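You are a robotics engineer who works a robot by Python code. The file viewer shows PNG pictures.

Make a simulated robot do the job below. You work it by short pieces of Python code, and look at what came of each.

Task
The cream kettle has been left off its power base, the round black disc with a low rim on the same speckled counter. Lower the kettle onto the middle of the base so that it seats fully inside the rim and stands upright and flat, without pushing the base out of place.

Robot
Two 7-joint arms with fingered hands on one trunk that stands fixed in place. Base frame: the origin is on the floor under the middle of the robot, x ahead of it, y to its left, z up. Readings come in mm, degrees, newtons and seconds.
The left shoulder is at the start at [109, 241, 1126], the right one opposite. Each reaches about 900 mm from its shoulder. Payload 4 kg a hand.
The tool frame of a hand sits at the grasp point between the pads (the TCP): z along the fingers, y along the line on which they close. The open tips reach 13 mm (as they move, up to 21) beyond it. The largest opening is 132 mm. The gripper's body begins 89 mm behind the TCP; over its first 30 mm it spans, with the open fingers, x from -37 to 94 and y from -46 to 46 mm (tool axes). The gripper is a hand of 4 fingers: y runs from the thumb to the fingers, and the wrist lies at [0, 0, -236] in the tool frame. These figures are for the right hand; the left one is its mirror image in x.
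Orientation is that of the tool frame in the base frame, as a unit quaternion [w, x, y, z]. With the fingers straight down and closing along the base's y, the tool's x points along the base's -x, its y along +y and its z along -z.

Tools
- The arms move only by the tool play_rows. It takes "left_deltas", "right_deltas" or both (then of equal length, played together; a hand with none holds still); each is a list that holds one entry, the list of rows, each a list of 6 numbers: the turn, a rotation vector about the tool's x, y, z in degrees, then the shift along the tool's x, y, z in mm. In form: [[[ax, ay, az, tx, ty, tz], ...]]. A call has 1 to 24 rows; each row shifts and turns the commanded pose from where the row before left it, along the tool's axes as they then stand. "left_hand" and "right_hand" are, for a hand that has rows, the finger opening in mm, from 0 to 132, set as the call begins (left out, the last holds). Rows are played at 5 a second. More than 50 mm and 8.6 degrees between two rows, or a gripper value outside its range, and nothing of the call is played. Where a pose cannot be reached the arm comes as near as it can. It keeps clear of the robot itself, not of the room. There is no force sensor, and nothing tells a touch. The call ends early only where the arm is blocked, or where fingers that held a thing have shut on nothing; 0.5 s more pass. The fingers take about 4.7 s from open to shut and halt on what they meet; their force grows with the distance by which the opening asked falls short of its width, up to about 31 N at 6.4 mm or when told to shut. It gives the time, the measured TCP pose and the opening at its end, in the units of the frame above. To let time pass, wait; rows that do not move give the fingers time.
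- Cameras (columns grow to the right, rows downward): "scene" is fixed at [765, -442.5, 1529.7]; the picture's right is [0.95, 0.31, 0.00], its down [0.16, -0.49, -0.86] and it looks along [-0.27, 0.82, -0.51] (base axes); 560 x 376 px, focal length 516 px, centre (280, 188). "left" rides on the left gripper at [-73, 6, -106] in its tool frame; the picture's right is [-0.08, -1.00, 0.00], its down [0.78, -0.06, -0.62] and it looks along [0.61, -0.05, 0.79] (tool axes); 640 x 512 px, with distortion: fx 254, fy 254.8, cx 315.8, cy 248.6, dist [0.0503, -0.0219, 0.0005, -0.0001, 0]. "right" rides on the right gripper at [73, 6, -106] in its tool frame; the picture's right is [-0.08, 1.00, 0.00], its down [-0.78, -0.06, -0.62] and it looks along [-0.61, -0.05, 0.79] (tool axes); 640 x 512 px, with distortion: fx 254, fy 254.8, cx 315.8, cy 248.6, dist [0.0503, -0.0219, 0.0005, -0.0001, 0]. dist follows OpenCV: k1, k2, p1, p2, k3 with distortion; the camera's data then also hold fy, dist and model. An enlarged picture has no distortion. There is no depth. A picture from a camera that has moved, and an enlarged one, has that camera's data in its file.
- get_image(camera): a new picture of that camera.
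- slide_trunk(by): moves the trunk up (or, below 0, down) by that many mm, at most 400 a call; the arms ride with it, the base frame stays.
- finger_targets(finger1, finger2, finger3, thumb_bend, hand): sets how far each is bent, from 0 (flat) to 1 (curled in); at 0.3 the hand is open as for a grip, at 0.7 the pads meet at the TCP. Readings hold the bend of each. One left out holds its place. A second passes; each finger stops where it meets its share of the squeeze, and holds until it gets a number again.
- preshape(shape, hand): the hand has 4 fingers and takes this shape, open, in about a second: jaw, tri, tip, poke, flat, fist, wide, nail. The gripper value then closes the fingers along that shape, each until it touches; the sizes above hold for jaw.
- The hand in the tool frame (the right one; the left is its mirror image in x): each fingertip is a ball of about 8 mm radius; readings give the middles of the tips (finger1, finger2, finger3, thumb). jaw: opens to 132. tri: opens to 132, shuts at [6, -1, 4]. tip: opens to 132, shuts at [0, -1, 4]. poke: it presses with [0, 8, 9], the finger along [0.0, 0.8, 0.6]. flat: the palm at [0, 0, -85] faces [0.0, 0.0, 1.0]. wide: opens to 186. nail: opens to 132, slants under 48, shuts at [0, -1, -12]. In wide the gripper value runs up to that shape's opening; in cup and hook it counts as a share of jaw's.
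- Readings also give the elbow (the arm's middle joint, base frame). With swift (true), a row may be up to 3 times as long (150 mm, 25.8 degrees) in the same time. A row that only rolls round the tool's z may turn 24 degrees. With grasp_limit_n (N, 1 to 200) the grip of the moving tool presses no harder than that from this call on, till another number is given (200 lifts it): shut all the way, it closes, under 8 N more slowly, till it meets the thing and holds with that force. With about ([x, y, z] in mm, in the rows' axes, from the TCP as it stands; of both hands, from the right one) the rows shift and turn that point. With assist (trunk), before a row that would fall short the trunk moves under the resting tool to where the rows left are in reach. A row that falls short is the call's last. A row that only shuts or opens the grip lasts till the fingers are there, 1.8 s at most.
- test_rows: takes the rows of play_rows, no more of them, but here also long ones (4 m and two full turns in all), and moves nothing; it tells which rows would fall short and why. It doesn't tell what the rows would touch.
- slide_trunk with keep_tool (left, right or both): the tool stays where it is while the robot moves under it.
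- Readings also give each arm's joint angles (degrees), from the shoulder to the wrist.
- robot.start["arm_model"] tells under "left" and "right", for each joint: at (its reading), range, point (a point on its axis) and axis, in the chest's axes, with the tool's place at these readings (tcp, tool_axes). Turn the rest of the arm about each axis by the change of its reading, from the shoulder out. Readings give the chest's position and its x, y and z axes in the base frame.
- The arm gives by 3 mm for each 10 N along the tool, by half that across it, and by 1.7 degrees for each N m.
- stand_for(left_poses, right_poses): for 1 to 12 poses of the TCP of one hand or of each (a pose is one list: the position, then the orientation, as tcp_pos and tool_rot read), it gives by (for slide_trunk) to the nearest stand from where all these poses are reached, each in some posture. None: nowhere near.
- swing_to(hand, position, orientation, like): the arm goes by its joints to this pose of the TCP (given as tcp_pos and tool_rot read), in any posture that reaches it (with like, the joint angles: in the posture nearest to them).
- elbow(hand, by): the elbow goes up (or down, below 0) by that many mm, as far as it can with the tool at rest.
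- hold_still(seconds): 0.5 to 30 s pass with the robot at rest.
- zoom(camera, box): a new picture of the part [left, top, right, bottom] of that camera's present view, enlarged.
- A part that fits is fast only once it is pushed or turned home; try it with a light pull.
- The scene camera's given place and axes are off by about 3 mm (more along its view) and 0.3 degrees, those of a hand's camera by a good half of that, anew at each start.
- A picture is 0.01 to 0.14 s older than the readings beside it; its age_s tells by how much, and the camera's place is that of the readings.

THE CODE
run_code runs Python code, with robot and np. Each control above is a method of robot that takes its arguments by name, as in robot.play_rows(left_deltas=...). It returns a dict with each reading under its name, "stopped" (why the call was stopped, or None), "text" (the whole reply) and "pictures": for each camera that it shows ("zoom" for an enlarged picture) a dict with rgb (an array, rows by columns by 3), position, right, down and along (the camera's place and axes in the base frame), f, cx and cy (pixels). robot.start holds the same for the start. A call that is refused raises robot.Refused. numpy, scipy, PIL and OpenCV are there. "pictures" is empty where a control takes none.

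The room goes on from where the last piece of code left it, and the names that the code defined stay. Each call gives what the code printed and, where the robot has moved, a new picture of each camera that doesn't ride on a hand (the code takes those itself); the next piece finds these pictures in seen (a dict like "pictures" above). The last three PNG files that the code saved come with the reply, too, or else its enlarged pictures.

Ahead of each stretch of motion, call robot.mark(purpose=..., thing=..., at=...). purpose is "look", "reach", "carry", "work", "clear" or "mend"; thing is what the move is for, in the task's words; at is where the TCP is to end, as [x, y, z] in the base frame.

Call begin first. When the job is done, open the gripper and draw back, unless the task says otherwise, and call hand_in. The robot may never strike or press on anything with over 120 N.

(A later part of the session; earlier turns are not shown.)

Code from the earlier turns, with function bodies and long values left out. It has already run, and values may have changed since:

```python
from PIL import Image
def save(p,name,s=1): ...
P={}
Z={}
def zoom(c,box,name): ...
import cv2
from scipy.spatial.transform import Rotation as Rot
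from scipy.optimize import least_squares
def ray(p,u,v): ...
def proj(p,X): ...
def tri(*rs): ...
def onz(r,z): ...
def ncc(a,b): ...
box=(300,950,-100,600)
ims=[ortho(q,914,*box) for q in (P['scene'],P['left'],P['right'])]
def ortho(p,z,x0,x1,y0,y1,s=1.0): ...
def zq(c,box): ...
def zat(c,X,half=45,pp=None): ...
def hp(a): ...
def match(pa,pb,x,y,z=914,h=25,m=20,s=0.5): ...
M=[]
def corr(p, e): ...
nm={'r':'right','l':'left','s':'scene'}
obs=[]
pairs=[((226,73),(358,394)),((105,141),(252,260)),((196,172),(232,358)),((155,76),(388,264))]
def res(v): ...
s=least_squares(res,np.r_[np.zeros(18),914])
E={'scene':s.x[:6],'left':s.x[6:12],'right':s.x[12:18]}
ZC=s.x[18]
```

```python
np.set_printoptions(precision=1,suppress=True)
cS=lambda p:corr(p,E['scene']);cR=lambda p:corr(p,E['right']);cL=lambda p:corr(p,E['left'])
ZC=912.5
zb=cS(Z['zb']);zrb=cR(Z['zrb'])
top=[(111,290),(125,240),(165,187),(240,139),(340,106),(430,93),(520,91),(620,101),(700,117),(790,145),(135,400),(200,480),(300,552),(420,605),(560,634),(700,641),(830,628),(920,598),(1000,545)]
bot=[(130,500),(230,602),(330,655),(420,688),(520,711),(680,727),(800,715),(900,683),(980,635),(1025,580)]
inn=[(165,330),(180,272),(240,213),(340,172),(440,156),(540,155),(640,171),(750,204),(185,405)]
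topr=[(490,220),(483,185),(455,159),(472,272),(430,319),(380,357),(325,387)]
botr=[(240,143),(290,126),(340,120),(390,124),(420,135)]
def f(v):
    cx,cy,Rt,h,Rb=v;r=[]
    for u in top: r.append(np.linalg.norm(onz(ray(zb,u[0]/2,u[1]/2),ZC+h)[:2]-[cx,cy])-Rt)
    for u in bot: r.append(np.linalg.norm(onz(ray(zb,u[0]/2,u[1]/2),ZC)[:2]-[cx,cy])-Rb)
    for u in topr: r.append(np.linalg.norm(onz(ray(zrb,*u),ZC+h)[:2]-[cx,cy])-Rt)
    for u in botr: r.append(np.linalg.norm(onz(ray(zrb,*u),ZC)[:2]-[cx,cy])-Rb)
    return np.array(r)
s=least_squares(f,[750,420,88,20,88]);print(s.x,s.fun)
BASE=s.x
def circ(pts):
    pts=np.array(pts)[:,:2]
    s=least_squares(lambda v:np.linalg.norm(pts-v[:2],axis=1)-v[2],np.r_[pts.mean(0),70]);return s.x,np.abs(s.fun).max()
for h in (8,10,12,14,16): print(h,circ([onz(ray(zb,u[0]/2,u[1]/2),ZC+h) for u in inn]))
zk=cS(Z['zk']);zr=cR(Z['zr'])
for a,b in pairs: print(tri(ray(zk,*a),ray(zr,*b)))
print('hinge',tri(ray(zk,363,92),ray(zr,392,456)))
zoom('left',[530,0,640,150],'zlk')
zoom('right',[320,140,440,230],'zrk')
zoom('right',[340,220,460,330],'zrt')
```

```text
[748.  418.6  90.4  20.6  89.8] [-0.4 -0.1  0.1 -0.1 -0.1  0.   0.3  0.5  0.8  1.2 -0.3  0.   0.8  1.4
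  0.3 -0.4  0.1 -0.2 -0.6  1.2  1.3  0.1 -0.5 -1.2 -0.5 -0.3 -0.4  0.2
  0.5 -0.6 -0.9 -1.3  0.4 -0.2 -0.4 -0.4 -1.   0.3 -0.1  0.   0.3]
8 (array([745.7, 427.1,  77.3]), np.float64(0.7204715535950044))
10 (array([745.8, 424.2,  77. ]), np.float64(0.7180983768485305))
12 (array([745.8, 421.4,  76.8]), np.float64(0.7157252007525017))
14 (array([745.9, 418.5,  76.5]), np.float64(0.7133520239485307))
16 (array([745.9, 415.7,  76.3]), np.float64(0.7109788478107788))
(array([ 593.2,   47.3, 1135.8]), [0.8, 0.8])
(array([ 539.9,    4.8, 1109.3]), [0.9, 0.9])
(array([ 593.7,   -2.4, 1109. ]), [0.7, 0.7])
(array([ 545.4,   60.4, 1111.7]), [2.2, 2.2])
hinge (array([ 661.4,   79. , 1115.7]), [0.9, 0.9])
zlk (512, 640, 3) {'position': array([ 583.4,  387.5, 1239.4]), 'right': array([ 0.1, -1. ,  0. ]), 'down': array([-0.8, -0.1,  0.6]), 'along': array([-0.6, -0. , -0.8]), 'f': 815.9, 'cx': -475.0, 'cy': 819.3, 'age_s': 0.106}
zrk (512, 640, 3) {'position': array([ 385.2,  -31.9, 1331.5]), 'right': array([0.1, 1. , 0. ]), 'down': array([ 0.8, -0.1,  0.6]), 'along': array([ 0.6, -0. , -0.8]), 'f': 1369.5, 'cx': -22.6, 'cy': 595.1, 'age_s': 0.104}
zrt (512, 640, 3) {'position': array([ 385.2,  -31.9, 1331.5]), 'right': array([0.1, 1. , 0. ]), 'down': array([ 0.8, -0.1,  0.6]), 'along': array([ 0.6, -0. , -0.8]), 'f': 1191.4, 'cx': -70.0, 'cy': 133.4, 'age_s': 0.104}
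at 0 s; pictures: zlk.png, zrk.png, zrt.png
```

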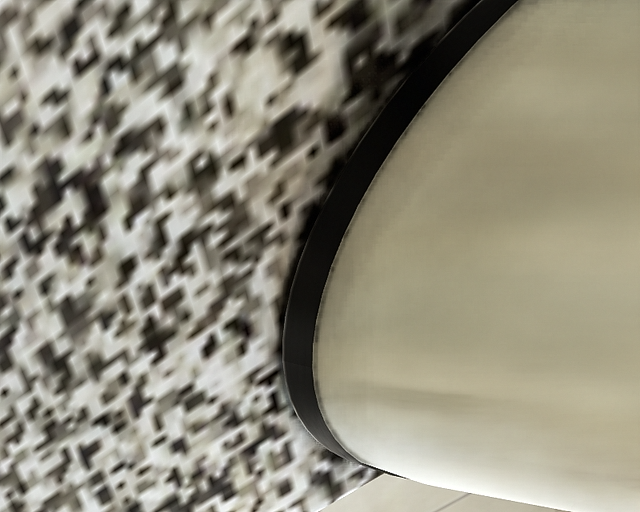

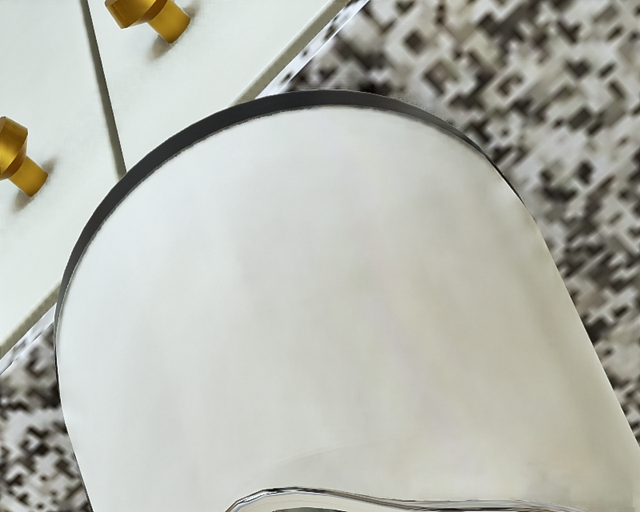

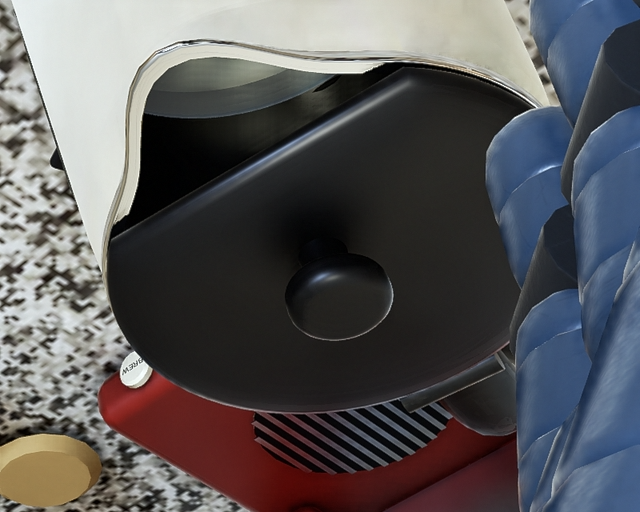

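```python
zlk=cL(Z['zlk']);zrk=cR(Z['zrk']);zrt=cR(Z['zrt']);zh=cS(Z['zh']);zc=cS(Z['zc'])
pl=[(480,2),(420,62),(370,127),(325,201),(297,270),(284,340),(290,400),(312,437),(345,460)]
pr=[(57,310),(70,255),(105,198),(160,146),(230,108),(320,89),(390,97),(450,124),(500,170)]
a=[onz(ray(zlk,*u),ZC) for u in pl];b=[onz(ray(zrk,*u),ZC) for u in pr]
print(circ(a),circ(b),circ(a+b))
# top rim
ps=[(160,70),(200,48),(250,41),(300,48),(340,73),(359,110),(353,145),(325,172),(280,187),(235,187)]
prr=[(105,270),(115,320),(150,367),(210,398),(290,414),(370,408),(450,382),(500,349),(470,62),(520,88)]
for z in (1104,1108,1112):
    print(z,circ([onz(ray(zk,*u),z) for u in ps]),circ([onz(ray(zrt,*u),z) for u in prr]))
h1=tri(ray(zh,470/2,137/2),ray(zrt,406,406));h2=tri(ray(zh,408/2,57/2),ray(zrt,500,362));print(h1,h2)
d=h2[0]-h1[0];print('hinge normal',np.degrees(np.arctan2(-d[0],d[1])))
l1=onz(ray(zrt,110,239),1110);l2=onz(ray(zrt,404,67),1110);d=l2-l1;print(l1,l2,np.degrees(np.arctan2(-d[0],d[1])))
```

```text
(array([604.4,  51.2,  79.7]), np.float64(0.321971805451156)) (array([605.8,  55.3,  79.2]), np.float64(0.41393271736038173)) (array([603.5,  54.2,  77.2]), np.float64(1.3704478029377043))
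1104 (array([601.6,  60.6,  63.5]), np.float64(2.0378465101149175)) (array([611.3,  59. ,  63.1]), np.float64(1.4195760075207104))
1108 (array([603.1,  55.9,  62.9]), np.float64(2.0186069794396815)) (array([607.3,  57.3,  62. ]), np.float64(1.3944291221225527))
1112 (array([604.6,  51.2,  62.3]), np.float64(1.9993674528848757)) (array([603.3,  55.7,  60.8]), np.float64(1.3692822298669824))
(array([ 662.4,   80.6, 1112.9]), [0.4, 0.4]) (array([ 644.6,  102.3, 1113.2]), [0.1, 0.1])
hinge normal 39.3204212075185
[ 594.1   -3.6 1110. ] [ 546.    61.3 1110. ] 36.51992751773178
at 0 s; pictures: none, as the robot has not moved
```

```python
K0=np.array([604.5,54.5,ZC]);az=np.radians(37.4);hd=np.array([np.cos(az),np.sin(az),0]);hn=np.array([-hd[1],hd[0],0])
zk2=cS(zq('scene',[210,220,390,376]))
def planeview(p,O,ex,ey,r0,r1,z0,z1,s=0.25):
    R,Zz=np.meshgrid(np.arange(r0,r1,s),np.arange(z1,z0,-s))
    X=O+R.ravel()[:,None]*ex+Zz.ravel()[:,None]*ey
    uv=proj(p,X).astype(np.float32)-0.5
    im=cv2.remap(np.asarray(p['rgb']).astype(np.uint8),uv[:,0].reshape(R.shape),uv[:,1].reshape(R.shape),cv2.INTER_LINEAR)
    im=(255*(im/255.)**0.6).astype(np.uint8)
    for r in range(int(np.ceil(r0/20)*20),int(r1),20):
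        cv2.line(im,(int((r-r0)/s),0),(int((r-r0)/s),im.shape[0]),(0,200,0),1);cv2.putText(im,str(r),(int((r-r0)/s)+2,12),0,0.45,(255,255,0))
    for z in range(int(np.ceil(z0/20)*20),int(z1),20):
        cv2.line(im,(0,int((z1-z)/s)),(im.shape[1],int((z1-z)/s)),(0,200,0),1);cv2.putText(im,str(z),(2,int((z1-z)/s)-2),0,0.45,(255,255,0))
    return im
Image.fromarray(planeview(zk2,K0,hd,np.array([0,0,1.]),-100,170,-10,240)).save('pv.png')
print('coffee foot corner',onz(ray(zc,572/2,650/2),ZC),onz(ray(zc,580/2,605/2),ZC+35))
print('toaster',onz(ray(zc,130/2,172/2),ZC),onz(ray(zc,430/2,100/2),ZC))
print('wall',onz(ray(zc,480/2,10/2),ZC),onz(ray(zc,700/2,165/2),ZC))
zoom('right',[330,270,460,440],'zrc');save(Z['zrc'],'zrc.png',2)
```

```text
coffee foot corner [757.9 147.5 912.5] [758.2 141.7 947.5]
toaster [423.9 473.2 912.5] [595.8 630.5 912.5]
wall [605.5 782.9 912.5] [785.7 600.  912.5]
zrc (512, 640, 3) {'position': array([ 385.2,  -31.9, 1331.5]), 'right': array([0.1, 1. , 0. ]), 'down': array([ 0.8, -0.1,  0.6]), 'along': array([ 0.6, -0. , -0.8]), 'f': 785.1, 'cx': 78.6, 'cy': -65.0, 'age_s': 0.104}
at 0 s; pictures: pv.png, zrc.png
```

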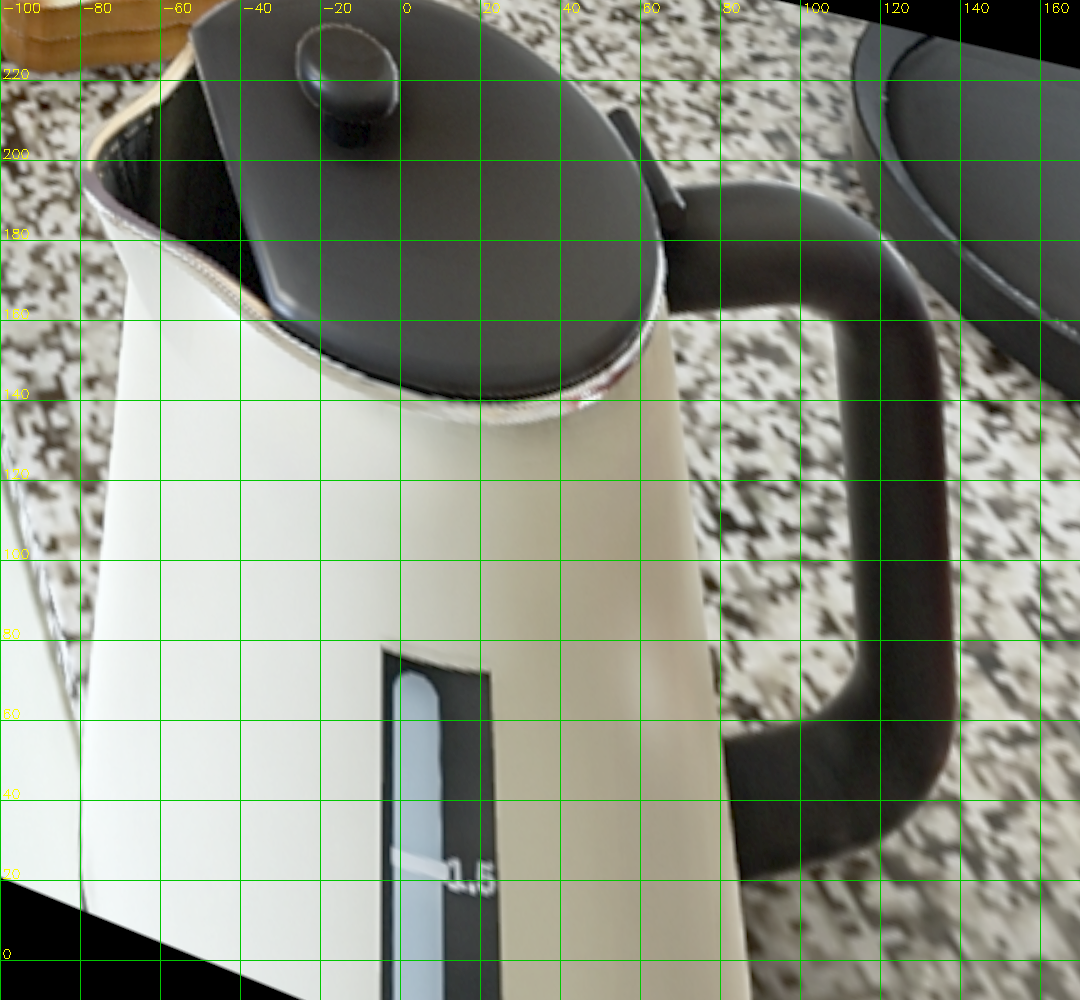

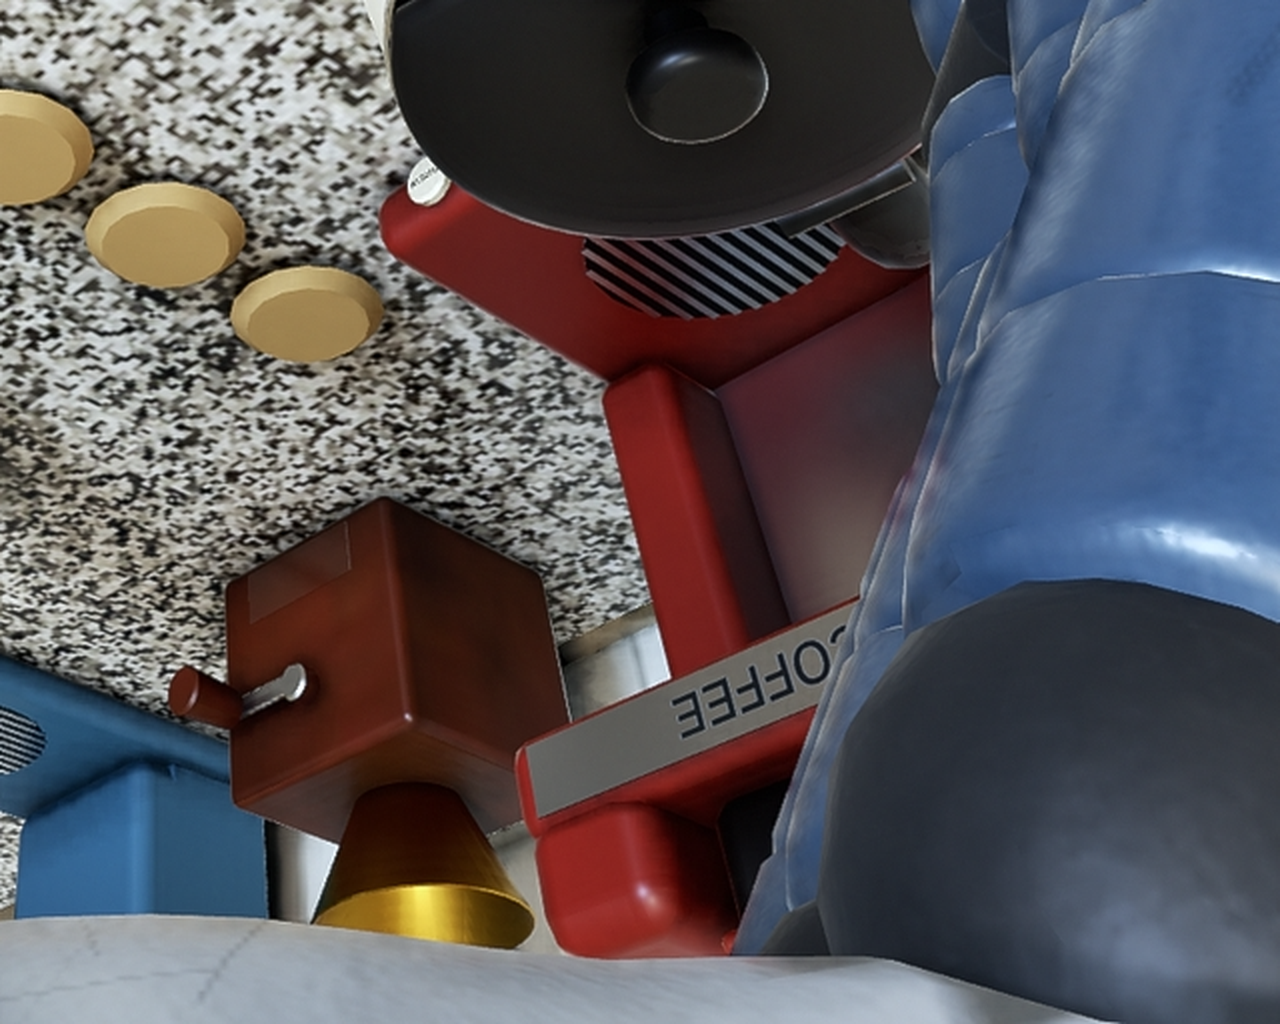

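```python
zrc=cR(Z['zrc'])
a=tri(ray(zc,1035/2,548/2),ray(zrc,525/2,748/2));b=tri(ray(zc,1045/2,503/2),ray(zrc,540/2,818/2));print('strip right',a,b)
print('strip left',onz(ray(zc,685/2,280/2),a[0][2]),onz(ray(zc,692/2,242/2),b[0][2]))
# water edge
for u in [(150,118),(220,115),(300,95)]:
    o,d=ray(zrt,*u)
    ts=np.arange(330,600);X=o+ts[:,None]*d;rr=np.linalg.norm(X[:,:2]-K0[:2],axis=1)
    print('water edge',X[np.argmax(rr>70)])
def q2R(q): return Rot.from_quat([q[1],q[2],q[3],q[0]]).as_matrix()
def R2q(R): q=Rot.from_matrix(R).as_quat();return [float(q[3]),float(q[0]),float(q[1]),float(q[2])]
st=robot.start
Rr=q2R(st['right_tool_rot']);pr_=np.array(st['right_tcp_pos'])
for n,u,x in [('f dip',(1008,360),34),('f pip',(1060,458),35),('f mcp',(990,850),35),('t ip',(308,498),12),('t mcp',(292,606),13),('t base',(390,890),13)]:
    o,d=ray(P['right'],u[0]/2,u[1]/2);o=Rr.T@(o-pr_);d=Rr.T@d;print(n,o+d*(x-o[0])/d[0])
# body radius profile from the silhouette
def raydist(r,c):
    o,d=r;t=((c[:2]-o[:2])@d[:2])/(d[:2]@d[:2]);X=o+t*d;return round(np.linalg.norm(X[:2]-c[:2]),1),round(X[2]-ZC)
print([raydist(ray(zk,*u),K0) for u in [(130,180),(127,240),(124,300),(122,360),(361,160),(368,240),(374,310),(375,365)]])
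zoom('scene',[40,50,200,270],'zhand');save(Z['zhand'],'zhand.png',2)
zoom('scene',[220,20,380,210],'zhandl');save(Z['zhandl'],'zhandl.png',2)
```

```text
strip right (array([ 898.4,   41. , 1118.5]), [0.9, 0.9]) (array([ 897.1,   41.4, 1138.2]), [0.4, 0.4])
strip left [ 778.3  160.5 1118.5] [ 778.3  159.  1138.2]
water edge [670.6  30.4 962.9]
water edge [674.9  58.5 958.1]
water edge [666.2  88.  959.8]
f dip [ 34.   64.  -26.1]
f pip [ 35.   53.4 -55.1]
f mcp [ 35.   24.1 -94.9]
t ip [ 12.  -67.3 -21.9]
t mcp [ 13.  -54.  -52.2]
t base [ 13.  -23.7 -90. ]
[(np.float64(67.3), 153), (np.float64(71.3), 109), (np.float64(75.5), 61), (np.float64(79.5), 10), (np.float64(62.1), 167), (np.float64(69.0), 108), (np.float64(75.5), 53), (np.float64(78.7), 5)]
zhand (376, 560, 3) {'position': array([ 765. , -442.5, 1529.7]), 'right': array([1. , 0.3, 0. ]), 'down': array([ 0.2, -0.5, -0.9]), 'along': array([-0.3,  0.8, -0.5]), 'f': 882.8, 'cx': 478.5, 'cy': 235.9, 'age_s': 0.118}
zhandl (376, 560, 3) {'position': array([ 765. , -442.5, 1529.7]), 'right': array([1. , 0.3, 0. ]), 'down': array([ 0.2, -0.5, -0.9]), 'along': array([-0.3,  0.8, -0.5]), 'f': 1022.2, 'cx': 240.4, 'cy': 332.5, 'age_s': 0.118}
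at 0 s; pictures: zhand.png, zhandl.png
```

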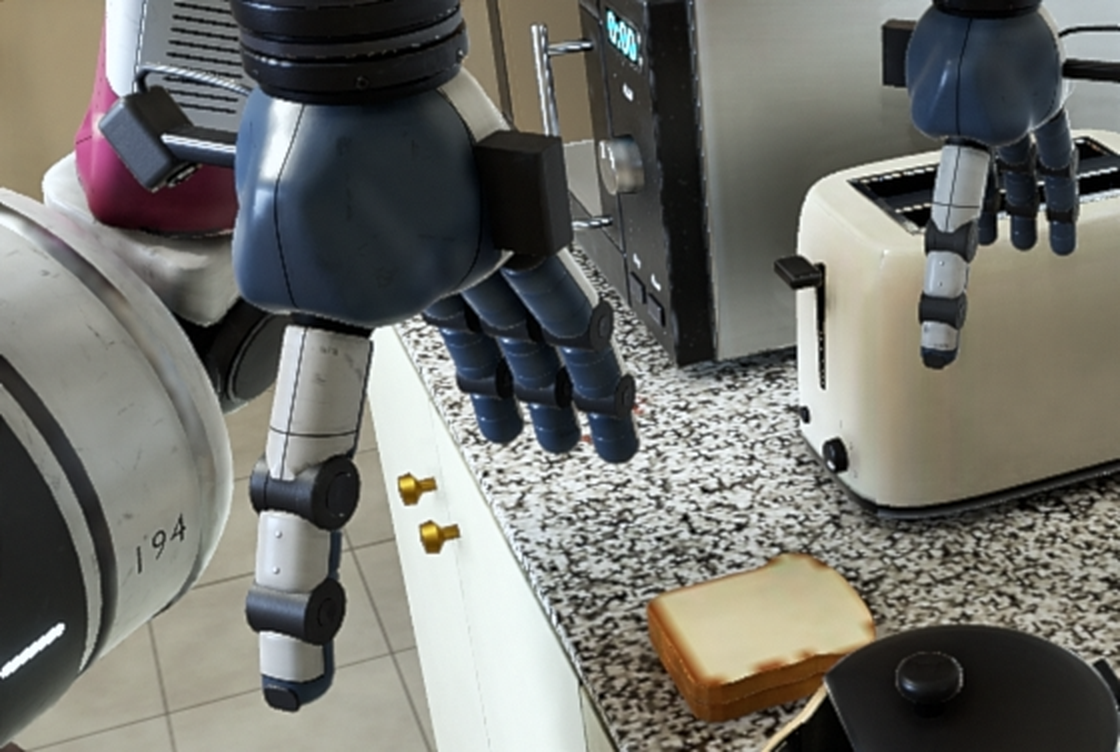

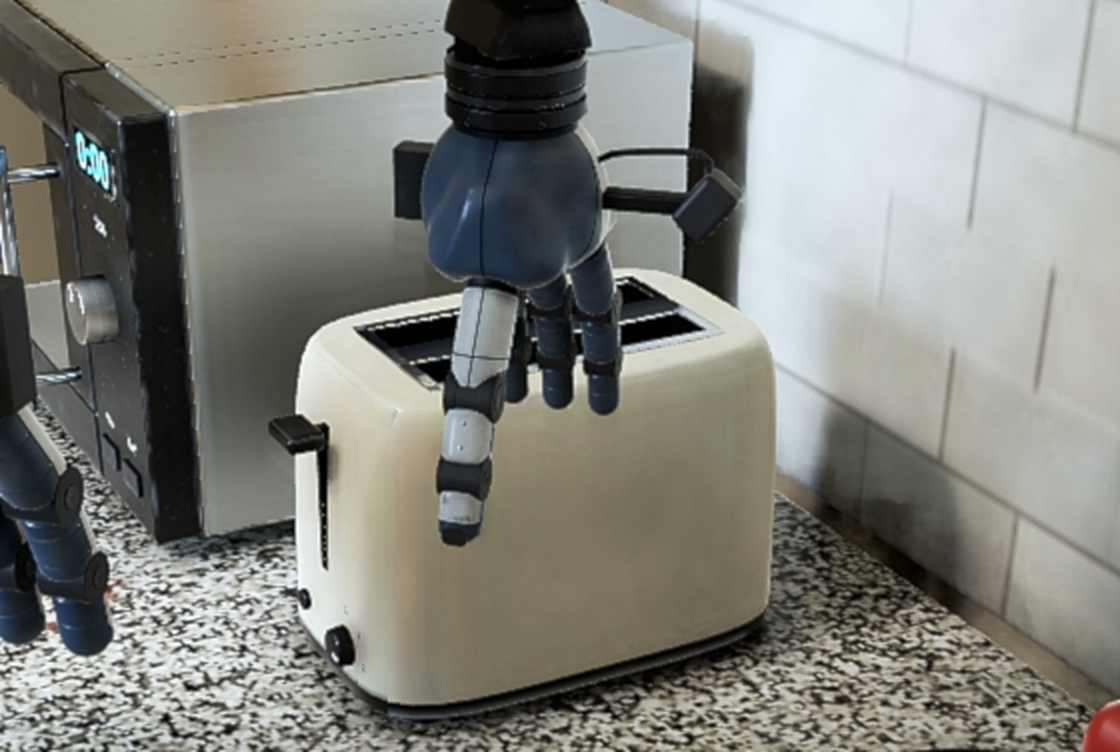

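```python
def saveg(p,name,s=2,g=0.6):
    im=(255*(np.asarray(p['rgb'])/255.)**g).astype(np.uint8);im=Image.fromarray(im);im.resize((im.width*s,im.height*s),Image.LANCZOS).save(name)
saveg(zoom('scene',[270,228,350,300],'rim1'),'rim1.png')
saveg(zoom('right',[345,235,405,300],'rim2'),'rim2.png')
saveg(zoom('left',[390,210,540,420],'th'),'th.png')
```

```text
rim1 (376, 560, 3) {'position': array([ 765. , -442.5, 1529.7]), 'right': array([1. , 0.3, 0. ]), 'down': array([ 0.2, -0.5, -0.9]), 'along': array([-0.3,  0.8, -0.5]), 'f': 2697.4, 'cx': 123.3, 'cy': -208.9, 'age_s': 0.118}
rim2 (512, 640, 3) {'position': array([ 385.2,  -31.9, 1331.5]), 'right': array([0.1, 1. , 0. ]), 'down': array([ 0.8, -0.1,  0.6]), 'along': array([ 0.6, -0. , -0.8]), 'f': 2011.8, 'cx': -146.7, 'cy': 107.1, 'age_s': 0.104}
th (512, 640, 3) {'position': array([ 583.4,  387.5, 1239.4]), 'right': array([ 0.1, -1. ,  0. ]), 'down': array([-0.8, -0.1,  0.6]), 'along': array([-0.6, -0. , -0.8]), 'f': 632.6, 'cx': -43.0, 'cy': 95.2, 'age_s': 0.106}
at 0 s; pictures: rim1.png, rim2.png, th.png
```

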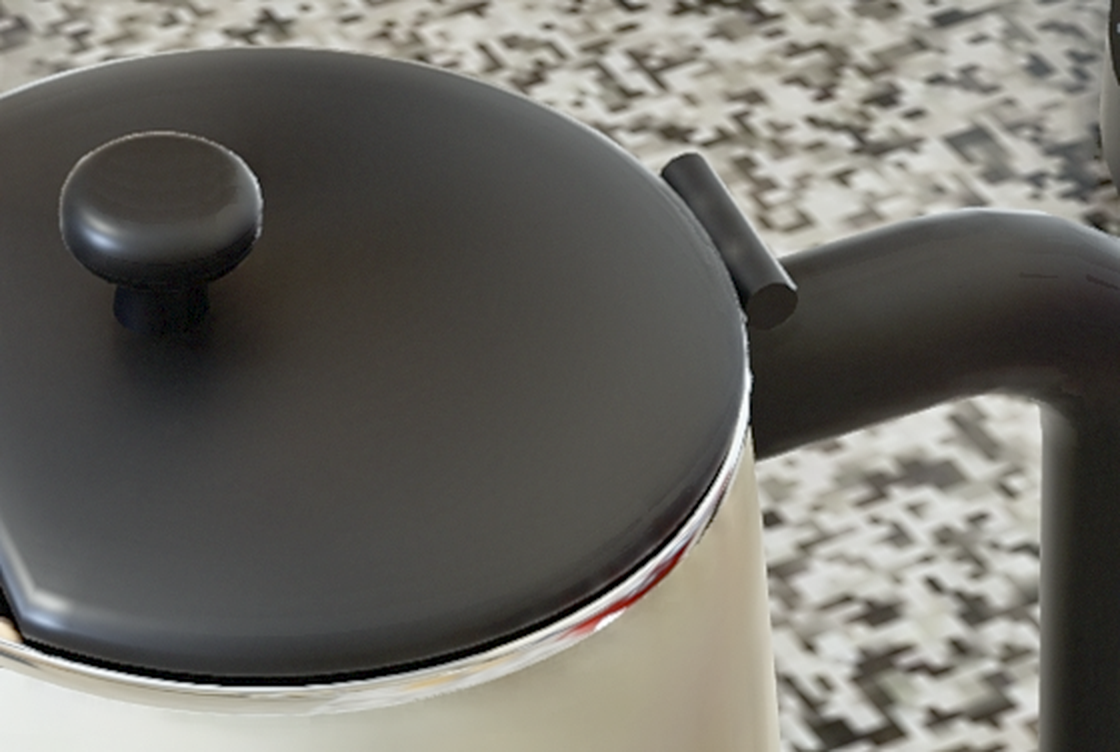

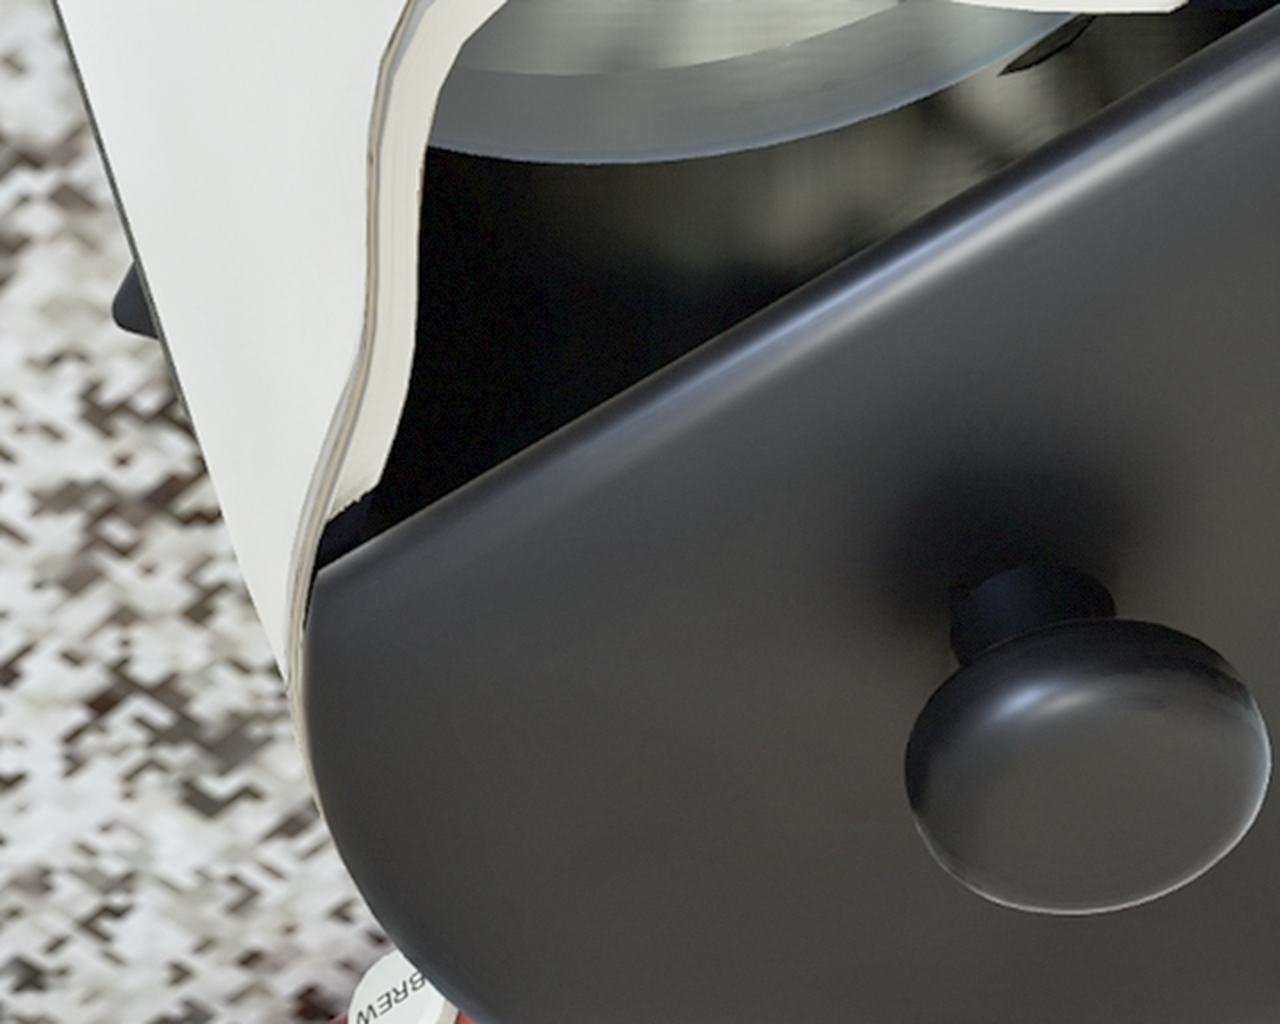

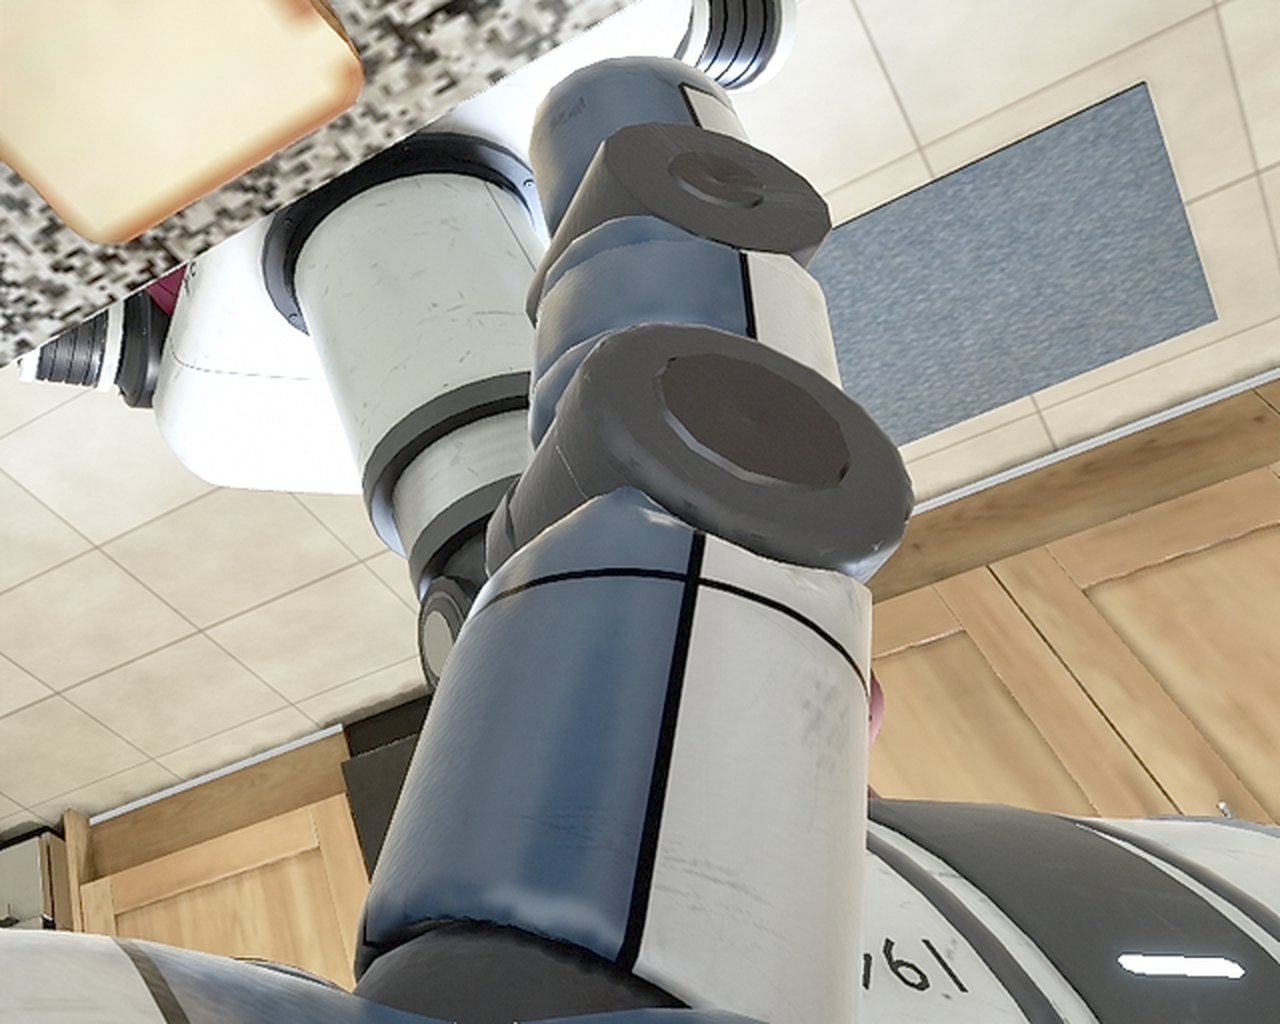

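```python
def toolR(phi,theta,roll=0):
    ph,th=np.radians([phi,theta]);f=np.array([np.cos(ph),np.sin(ph),0]);up=np.array([0,0,1.])
    z=np.cos(th)*f-np.sin(th)*up;y=np.cross(up,f);x=np.cross(y,z)
    return np.stack([x,y,z],1)@Rot.from_euler('z',roll,degrees=True).as_matrix()
def rows_from(poses):
    out=[]
    for (p0,R0),(p1,R1) in zip(poses[:-1],poses[1:]):
        out.append([float(v) for v in np.r_[np.degrees(Rot.from_matrix(R0.T@R1).as_rotvec()),R0.T@(p1-p0)]])
    return out
pL=np.array(st['left_tcp_pos']);RL=q2R(st['left_tool_rot'])
B0=np.array([747,418.6,ZC])
for th in (0,15,25):
    Rg=toolR(-30,th);f=toolR(-30,0)[:,2];pg=K0+[0,0,150]-13*f
    Rp=toolR(10,th);f2=toolR(10,0)[:,2];pp=B0+[0,0,164]-13*f2
    poses=[(pL,RL),(pg-110*f+[0,0,30],Rg),(pg,Rg),(pg+[0,0,40],Rg),(pp+[0,0,30],Rp),(pp,Rp)]
    r=robot.test_rows(left_deltas=[rows_from(poses)]);print(th,r['text'])
    print(robot.stand_for(left_poses=[[*map(float,pg),*R2q(Rg)],[*map(float,pp),*R2q(Rp)]])['text'])
print(r.keys())
```

```text
0 left hand would fall short: row 1, 2, 3, 4, 5 (row 1: the arm would meet the robot's body; short by 259.0 mm and 89.0 degrees; another posture of the arm reaches the last pose; with assist the robot looks for a place from which the rows are in reach)
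left fingertips at the last pose, as now bent (base frame): [[727.0, 488.0, 1100.0], [726.0, 488.0, 1077.0], [726.0, 488.0, 1054.0], [752.0, 340.0, 1077.0]]
by: 0.0
15 left hand would fall short: row 1, 2, 3, 4, 5 (row 1: the arm would meet the robot's body; short by 257.0 mm and 76.0 degrees; another posture of the arm reaches the last pose; with assist the robot looks for a place from which the rows are in reach)
left fingertips at the last pose, as now bent (base frame): [[732.0, 489.0, 1098.0], [726.0, 488.0, 1076.0], [720.0, 487.0, 1054.0], [751.0, 340.0, 1076.0]]
by: 0.0
25 left hand would fall short: row 1, 2, 3, 4 (row 1: the arm would meet the robot's body; short by 257.0 mm and 67.0 degrees; another posture of the arm reaches the last pose; with assist the robot looks for a place from which the rows are in reach)
left fingertips at the last pose, as now bent (base frame): [[736.0, 490.0, 1096.0], [726.0, 488.0, 1075.0], [716.0, 486.0, 1054.0], [751.0, 340.0, 1075.0]]
by: 0.0
dict_keys(['stopped', 'text', 'left hand would fall short', 'left fingertips at the last pose, as now bent (base frame)', 'pictures'])
at 0 s; pictures: scene
```

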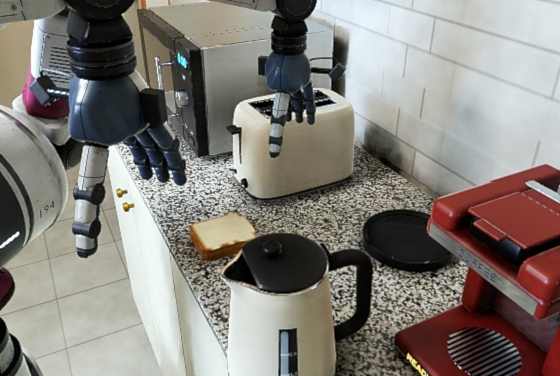

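```python
am=st['arm_model']['left'];q0=np.array(am['at']);AP=np.array(am['point']);AX=np.array(am['axis']);rng=np.array(am['range'])
CH=np.array(st['chest axes']).T;CP=np.array(st['chest position'])
TA=np.array(am['tool_axes']).T
def fk(q,CP_=None,CH_=None):
    cp=CP if CP_ is None else CP_;ch=CH if CH_ is None else CH_
    R=np.eye(3);t=np.zeros(3);pts=[]
    for i in range(7):
        pts.append(R@AP[i]+t)
        Ri=Rot.from_rotvec(AX[i]/np.linalg.norm(AX[i])*np.radians(q[i]-q0[i])).as_matrix()
        t=t+R@(AP[i]-Ri@AP[i]);R=R@Ri
    return ch@(R@np.array(am['tcp'])+t)+cp,ch@R@TA,np.array(pts)@ch.T+cp
print(fk(q0))
def ik(p,R,qi,el=None,w=0.05,wq=0.01,CP_=None):
    def r(q):
        pp,RR,pts=fk(q,CP_);o=list(pp-p)+list(300*Rot.from_matrix(RR.T@R).as_rotvec())+list(wq*(q-qi))
        if el is not None:o+=list(w*(pts[3]-el))
        return o
    s=least_squares(r,np.clip(qi,rng[:,0]+.1,rng[:,1]-.1),bounds=(rng[:,0],rng[:,1]));pp,RR,pts=fk(s.x,CP_)
    return s.x,np.linalg.norm(pp-p),pts
for th in (0,20,35):
  for ph in (-30,-10):
    Rg=toolR(ph,th);f=toolR(ph,0)[:,2];pg=K0+[0,0,150]-13*f
    print('th',th,'ph',ph,'wrist',pg-236*Rg[:,2])
    qi=q0.copy()
    for el in [(300,250,1420),(300,380,1350),(330,450,1250),(330,480,1120),(250,400,900)]:
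        q,e,pts=ik(pg,Rg,qi,np.array(el));qi=q;print('  ',q,round(e,1),pts[3])
```

```text
(array([ 509.5,  381.7, 1135.2]), array([[-1., -0., -0.],
       [-0.,  1.,  0.],
       [-0.,  0., -1.]]), array([[ 107.9,  170.5, 1126.7],
       [ 107.9,  241.5, 1126.7],
       [ 148.9,  217.9, 1218.2],
       [ 267.6,  182.2, 1426.2],
       [ 354.6,  242.5, 1426.6],
       [ 509.6,  381.7, 1371.5],
       [ 509.5,  381.7, 1316.6]]))
th 0 ph -30 wrist [ 388.9  179.  1062.5]
   [154.   -0.2  13.5 138.  160.8 -83.9 -96.7] 0.2 [ 347.8  233.  1373.9]
   [ 145.7   22.1   26.8  138.   157.8  -74.7 -120.8] 0.2 [ 364.4  358.2 1324.9]
   [ 131.9   39.    44.   138.   158.5  -66.5 -142.4] 0.1 [ 364.   441.1 1241.9]
   [ 103.2   51.    76.   137.9  163.7  -58.3 -169.1] 0.0 [ 346.9  489.6 1119.2]
   [  98.7   51.5   80.6  137.9  164.   -57.5 -172. ] 0.8 [ 343.7  491.6 1103.1]
th 0 ph -10 wrist [ 359.3   97.7 1062.5]
   [  98.7   34.5   76.9  137.2  164.   -94.  -172. ] 7.1 [ 406.   411.5 1096.1]
   [  98.6   34.6   77.   137.2  164.   -93.8 -172. ] 7.1 [ 405.6  412.1 1096. ]
   [  98.6   34.6   77.   137.2  164.   -93.8 -172. ] 7.2 [ 405.5  412.4 1095.8]
   [  98.5   34.7   77.1  137.2  164.   -93.7 -172. ] 7.3 [ 405.4  412.5 1095.5]
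   [  98.4   34.6   77.2  137.2  164.   -93.8 -172. ] 7.5 [ 405.5  412.2 1094.9]
th 20 ph -30 wrist [ 401.2  171.9 1143.2]
   [168.5   2.6  16.3 136.6 164.  -48.1 -93.4] 0.1 [ 277.6  248.6 1426.5]
   [168.1   4.1  16.7 136.5 164.  -47.7 -95. ] 0.9 [ 279.8  257.7 1424.9]
   [167.7   5.2  16.9 136.5 164.  -47.4 -96. ] 1.6 [ 281.4  263.6 1423.6]
   [167.5   5.8  17.1 136.4 164.  -47.3 -96.7] 1.9 [ 282.4  267.1 1422.7]
   [167.6   5.2  17.  136.4 164.  -47.5 -96.1] 1.6 [ 281.9  263.8 1423.3]
th 20 ph -10 wrist [ 373.3   95.3 1143.2]
   [170.  -23.    4.6 134.6 164.  -54.3 -61. ] 42.4 [ 259.9  105.2 1404.3]
   [170.  -23.    4.6 134.7 164.  -54.3 -61. ] 42.4 [ 259.9  105.2 1404.3]
   [170.  -23.    4.6 134.7 164.  -54.3 -61. ] 42.4 [ 259.9  105.2 1404.3]
   [170.  -23.    4.6 134.7 164.  -54.3 -61. ] 42.4 [ 259.9  105.2 1404.3]
   [170.  -23.    4.6 134.6 164.  -54.3 -61. ] 42.4 [ 259.9  105.2 1404.3]
th 35 ph -30 wrist [ 425.8  157.7 1197.9]
   [170.    7.8  19.3 128.2 164.  -21.4 -95.3] 15.1 [ 268.7  278.  1429.2]
   [170.    8.1  19.4 128.2 164.  -21.2 -95.5] 14.8 [ 268.6  279.7 1429.1]
   [170.    8.2  19.4 128.2 164.  -21.1 -95.6] 14.6 [ 268.6  280.7 1429. ]
   [170.    8.3  19.4 128.2 164.  -21.1 -95.7] 14.5 [ 268.6  281.2 1428.9]
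   [170.    8.2  19.4 128.2 164.  -21.2 -95.6] 14.6 [ 268.6  280.5 1429. ]
th 35 ph -10 wrist [ 401.3   90.3 1197.9]
   [168.6   7.6  36.4 129.5  51.4  38.1  40.1] 0.1 [ 272.7  268.8 1428.1]
   [151.6  24.   54.2 129.5  55.2  58.2  20.3] 0.1 [ 335.8  358.5 1357.1]
   [130.3  32.8  76.3 129.5  52.1  76.1   6.1] 0.2 [ 382.3  402.6 1258.9]
   [105.7  33.2 101.5 129.5  44.9  92.6  -8.6] 0.3 [ 410.7  404.8 1146. ]
   [ 69.8  13.6 138.5 129.6  19.4 114.9 -43.9] 0.5 [403.  302.5 959.6]
at 0 s; pictures: none, as the robot has not moved
```

```python
from scipy.optimize import minimize,brentq
def fing(b,k):
    a1=37.5-k[0]*(b-.3);a2=a1-15-k[1]*(b-.3);a3=a2-7-0.66*k[1]*(b-.3)
    p=[np.array([23.5,-93.])]
    for L,a in zip((50,32,29.5),(a1,a2,a3)):p.append(p[-1]+L*np.array([np.sin(np.radians(a)),np.cos(np.radians(a))]))
    return np.array(p)
kk=least_squares(lambda k:fing(.7,k)[-1]-[8.5,4.5],[50,50]).x;print(kk,fing(.3,kk),fing(.1,kk)[-1],fing(.5,kk)[-1])
rad=lambda h:79.3-0.0865*h
def fpts(b,x,sg):
    p=fing(b,kk);t=np.linspace(0,1,25)[:,None]
    Q=np.vstack([p[i]*(1-t)+p[i+1]*t for i in range(3)]);r=np.repeat([10,9,8.2],25)
    return np.c_[np.full(75,x),sg*Q[:,0],Q[:,1]],r
def grasp(th,c,h,W=12,com=(1.5,4,72)):
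    R=toolR(0,th);p=np.array([-c,0,h]);C=[]
    for x,sg in [(-23,1),(0,1),(23,1),(0,-1)]:
        def gap(b,full=False):
            Q,r=fpts(b,x,sg);X=Q@R.T+p;g=np.linalg.norm(X[:,:2],axis=1)-rad(X[:,2])-r;g[X[:,2]>205]=50
            return (np.argmin(g),X,r) if full else g.min()
        b=brentq(gap,0.05,0.5);i,X,r=gap(b,True);X2=gap(b+.001,True)[1]
        n=np.r_[X[i,:2]/np.linalg.norm(X[i,:2]),0.0865];n/=np.linalg.norm(n)
        C.append((X[i]-r[i]*n,n,(X2[i]-X[i])/abs(X2[-1,1]-X[-1,1]),b,i))
    def eq(v):
        F=v[:12].reshape(4,3);G=np.array([0,0,-W])
        o=list(F.sum(0)+G)+list((sum(np.cross(cc[0],f) for cc,f in zip(C,F))+np.cross(com,G))/50)
        g=[cc[2]@f for cc,f in zip(C,F)]
        return np.array(o+[g[0]-g[1],g[2]-g[1],sum(g)-62])
    def ineq(v):
        F=v[:12].reshape(4,3);return np.array([-v[12]*(f@cc[1])-np.linalg.norm(f-(f@cc[1])*cc[1]) for cc,f in zip(C,F)])
    v0=np.r_[0,-10,2,0,-10,2,0,-10,2,0,30,6,1.]
    s=minimize(lambda v:v[12],v0,constraints=[{'type':'eq','fun':eq},{'type':'ineq','fun':ineq}],method='SLSQP',options={'maxiter':500,'ftol':1e-9})
    return round(s.x[12],2),[(round(cc[3],3),int(cc[4]),round(cc[0][0]),round(cc[0][2])) for cc in C]
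for th in (0,10,20,30,40):
    for c in (12,20,26): print(th,c,grasp(th,c,150))
```

```text
[42.8 65.8] [[ 23.5 -93. ]
 [ 53.9 -53.3]
 [ 66.2 -23.8]
 [ 74.1   4.7]] [103.  -14.8] [40.5 11.3]
0 12 (np.float64(0.61), [(0.306, 64, -17, 172), (0.291, 62, -20, 149), (0.276, 60, -23, 126), (0.291, 62, -20, 149)])
0 20 (np.float64(0.58), [(0.318, 72, -15, 172), (0.306, 71, -16, 149), (0.293, 69, -19, 126), (0.306, 71, -16, 149)])
0 26 (np.float64(0.67), [(0.326, 74, -17, 172), (0.315, 74, -18, 149), (0.303, 74, -19, 126), (0.315, 74, -18, 149)])
10 12 (np.float64(0.57), [(0.299, 61, -17, 174), (0.292, 63, -18, 151), (0.286, 65, -20, 128), (0.292, 63, -18, 151)])
10 20 (np.float64(0.57), [(0.312, 69, -15, 172), (0.306, 71, -17, 149), (0.3, 74, -17, 126), (0.306, 71, -17, 149)])
10 26 (np.float64(0.64), [(0.32, 74, -14, 171), (0.314, 74, -18, 148), (0.31, 74, -22, 126), (0.314, 74, -18, 148)])
20 12 (np.float64(0.59), [(0.284, 47, -26, 180), (0.292, 63, -18, 152), (0.294, 70, -18, 128), (0.292, 63, -18, 152)])
20 20 (np.float64(0.54), [(0.306, 65, -15, 173), (0.306, 72, -16, 148), (0.307, 74, -21, 126), (0.306, 72, -16, 148)])
20 26 (np.float64(0.64), [(0.314, 72, -13, 170), (0.314, 74, -18, 147), (0.318, 74, -25, 126), (0.314, 74, -18, 147)])
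30 12 (np.float64(0.59), [(0.255, 38, -30, 189), (0.292, 62, -18, 154), (0.301, 74, -17, 127), (0.292, 62, -18, 154)])
30 20 (np.float64(0.58), [(0.297, 49, -26, 181), (0.306, 72, -16, 148), (0.315, 74, -24, 127), (0.306, 72, -16, 148)])
30 26 (np.float64(0.65), [(0.308, 67, -15, 171), (0.315, 74, -19, 146), (0.328, 74, -29, 126), (0.315, 74, -19, 146)])
40 12 (np.float64(0.73), [(0.135, 24, -35, 204), (0.286, 47, -29, 166), (0.308, 74, -20, 128), (0.286, 47, -29, 166)])
40 20 (np.float64(0.61), [(0.265, 38, -30, 192), (0.306, 71, -17, 148), (0.324, 74, -27, 128), (0.306, 71, -17, 148)])
40 26 (np.float64(0.67), [(0.299, 48, -27, 183), (0.315, 74, -19, 146), (0.339, 74, -32, 127), (0.315, 74, -19, 146)])
at 0 s; pictures: none, as the robot has not moved
```

```python
PH,TH,CC,HH=-31,15,15,150
Rg=toolR(PH,TH);fg=toolR(PH,0)[:,2];pg=K0+[0,0,HH]-CC*fg
def handpts(b=0.11):
    Q=[];r=[]
    for x,sg in [(-23,1),(0,1),(23,1),(0,-1)]:
        a,rr=fpts(b,x,sg);Q.append(a[2::6]);r.append(rr[2::6]+1)
    body=[[x,y,z] for x in(-40,0,50) for y in (-46,0,46) for z in (-89,-138)]+[[-94,y,z] for y in (-15,25) for z in (-89,-125)]+[[0,0,-80],[-30,0,-80],[30,0,-80]]
    Q.append(np.array(body,float));r.append(np.zeros(len(body)))
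    Q.append(np.array([[0,0,z] for z in (-170,-200,-236)],float));r.append(np.full(3,48.))
    return np.vstack(Q),np.concatenate(r)
HQ,HR=handpts()
def segd(X,a,b):
    t=np.clip((X-a)@(b-a)/((b-a)@(b-a)),0,1);return np.linalg.norm(X-a-t[:,None]*(b-a),axis=1)
def dket(X):
    Y=X-K0;h=Y[:,2];dr=np.linalg.norm(Y[:,:2],axis=1)-rad(np.clip(h,0,200));dz=h-205
    d=np.where((dr>0)&(dz>0),np.hypot(dr,dz),np.maximum(dr,dz));U=np.array([0,0,1.])
    d=np.minimum(d,segd(Y,-50*hd+160*U,-68*hd+190*U)-16)
    d=np.minimum(d,segd(Y,60*hd+178*U,120*hd+175*U)-14);d=np.minimum(d,segd(Y,126*hd+50*U,120*hd+175*U)-14)
    return np.minimum(d,np.linalg.norm(Y+13*hd-218*U,axis=1)-14)
def dbox(X,o,az_,L,Wd,top):
    u=np.array([np.cos(np.radians(az_)),np.sin(np.radians(az_))]);v=np.array([-u[1],u[0]]);Y=X[:,:2]-o
    q=np.c_[np.abs(Y@u-L/2)-L/2,np.abs(Y@v-Wd/2)-abs(Wd)/2,X[:,2]-top]
    return np.linalg.norm(np.maximum(q,0),axis=1)+np.minimum(q.max(1),0)
dtoast=lambda X:dbox(X,np.array([400,451]),42.4,290,180,1115)
def clr(p,R):
    X=HQ@R.T+p;return round((dket(X)-HR).min()),round((dtoast(X)-HR).min()),round(np.linalg.norm(p-236*R[:,2]-[108,241,1127]))
print('grasp',pg,clr(pg,Rg))
for off,ph,th in [((-30,20,0),-31,15),((-45,50,10),-38,20),((-45,70,15),-40,22),((-45,100,20),-40,25),((-50,60,30),-35,28)]:
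    print(off,ph,th,clr(pg+off,toolR(ph,th)))
ppre=pg+[-48,60,22];Rpre=toolR(-37,25)
qpre,e,pts=ik(ppre,Rpre,np.array([150,25,25,138,-20,40,60.]),np.array([310,380,1350]));print(qpre,e,pts[3])
for t in np.linspace(0,1,11):
    p,R,pts=fk(q0+(qpre-q0)*t);print(round(t,1),p,R[:,2],clr(p,R),pts[3])
```

```text
grasp [ 591.6   62.2 1062.5] (15, 224, 295)
(-30, 20, 0) -31 15 (39, 206, 262)
(-45, 50, 10) -38 20 (57, 160, 265)
(-45, 70, 15) -40 22 (59, 138, 276)
(-45, 100, 20) -40 25 (65, 118, 286)
(-50, 60, 30) -35 28 (59, 181, 274)
[170.   48.5  26.8 142.4  17.   24.7  19. ] 0.8087157888629093 [ 226.3  489.6 1334.4]
0.0 [ 509.5  381.7 1135.2] [-0.  0. -1.] (176, 39, 491) [ 267.6  182.2 1426.2]
0.1 [ 520.1  378.6 1083.5] [ 0.  -0.1 -1. ] (170, 38, 472) [ 270.7  216.1 1429.3]
0.2 [ 528.4  363.4 1037.9] [ 0.1 -0.1 -1. ] (155, 60, 452) [ 272.1  250.  1429.5]
0.3 [ 535.1  338.2 1001.3] [ 0.1 -0.2 -1. ] (134, 77, 432) [ 271.9  283.7 1426.8]
0.4 [540.6 305.4 975.9] [ 0.2 -0.3 -0.9] (109, 95, 411) [ 269.9  316.7 1421.3]
0.5 [545.1 268.  963. ] [ 0.3 -0.3 -0.9] (84, 100, 389) [ 266.4  349.  1413.1]
0.6 [548.8 229.2 963.4] [ 0.4 -0.4 -0.9] (63, 106, 367) [ 261.3  380.2 1402.3]
0.7 [551.2 192.3 977. ] [ 0.4 -0.4 -0.8] (49, 119, 344) [ 254.7  410.1 1388.9]
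0.8 [ 551.7  160.3 1002.9] [ 0.5 -0.5 -0.7] (45, 135, 320) [ 246.6  438.4 1373.1]
0.9 [ 549.7  136.  1039.4] [ 0.6 -0.5 -0.6] (49, 151, 296) [ 237.1  465.  1354.9]
1.0 [ 544.   121.6 1084.1] [ 0.7 -0.5 -0.4] (59, 166, 271) [ 226.3  489.6 1334.4]
at 0 s; pictures: none, as the robot has not moved
```

```python
from scipy.interpolate import PchipInterpolator
def path(keys,n):
    # keys: (t,pos,phi,theta)
    T=[k[0] for k in keys];V=np.array([np.r_[k[1],k[2],k[3]] for k in keys]);I=PchipInterpolator(T,V)
    return [(v[:3],toolR(v[3],v[4])) for v in I(np.linspace(T[0],T[-1],n+1))]
def ik2(p,R,qi,el=None,it=30):
    q=qi.copy()
    for _ in range(it):
        pp,RR,pts=fk(q);e=np.r_[p-pp,300*Rot.from_matrix(R@RR.T).as_rotvec()]
        J=np.zeros((6,7));Je=np.zeros((3,7))
        for i in range(7):
            dq=q.copy();dq[i]+=.01;p2,R2,pt2=fk(dq);J[:,i]=np.r_[p2-pp,300*Rot.from_matrix(R2@RR.T).as_rotvec()]*100;Je[:,i]=(pt2[3]-pts[3])*100
        Jp=J.T@np.linalg.inv(J@J.T+1e-3*np.eye(6));d=Jp@e
        if el is not None:
            n=np.linalg.svd(J)[2][-1];v=Je@n;d=d+0.5*n*(v@(el-pts[3]))/(v@v+0.3)
        q=q+d*min(1,10/np.abs(d).max())
        if np.abs(d).max()<0.02:break
    return q,fk(q)[2]
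def tst(poses):
    r=robot.test_rows(left_deltas=[rows_from(poses)]);return r['text'].split('\n')[0]
cands={
'A':[(0,pL,0,90),(.4,[530,290,1115],-25,55),(.8,pg+[-42,55,15],-35,22),(1,pg,PH,TH)],
'B':[(0,pL,0,90),(.4,[570,310,1080],-30,50),(.8,pg+[-42,55,15],-37,22),(1,pg,PH,TH)],
'C':[(0,pL,0,90),(.3,[535,340,1070],-45,65),(.8,pg+[-42,55,5],-40,25),(1,pg,PH,TH)]}
for k,v in cands.items():
    ps=path(v,22);ps[0]=(pL,RL);print(k,tst(ps))
for el in [(300,300,1400),(300,380,1350),(330,450,1250)]:
    q,pts=ik2(pg,Rg,np.array([150,25,25,138,-20,50,60.]),np.array(el));print(q,pts[3])
```

```text
A left hand would fall short: row 2, 3, 4, 5, 6, 7, 8, 9, 10, 11, 12, 13, 14, 15, 16, 17, 18, 19, 20, 21, 22 (row 2: the arm would meet the robot's body; short by 6.0 mm and 4.0 degrees; another posture of the arm reaches the last pose; with assist the robot looks for a place from which the rows are in reach)
B left hand would fall short: row 11, 12, 13, 14, 15, 16, 17, 18, 19 (row 11: the arm would meet the robot's body; short by 8.0 mm and 1.0 degrees; another posture of the arm reaches the last pose; with assist the robot looks for a place from which the rows are in reach)
C left hand would fall short: row 12, 13, 14, 15, 16, 17, 18, 19, 20, 21, 22 (row 12: the arm would meet the robot's body; short by 22.0 mm and 4.0 degrees; another posture of the arm reaches the last pose; with assist the robot looks for a place from which the rows are in reach)
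[162.7  11.6  19.7 137.9 -15.1  54.4  74.6] [ 304.3  300.5 1403.6]
[155.3  26.7  30.2 137.9  -6.9  51.   52.7] [ 321.3  381.9 1358. ]
[136.8  44.   52.4 137.9   6.2  50.8  21. ] [ 337.5  462.8 1257.1]
at 0 s; pictures: scene
```

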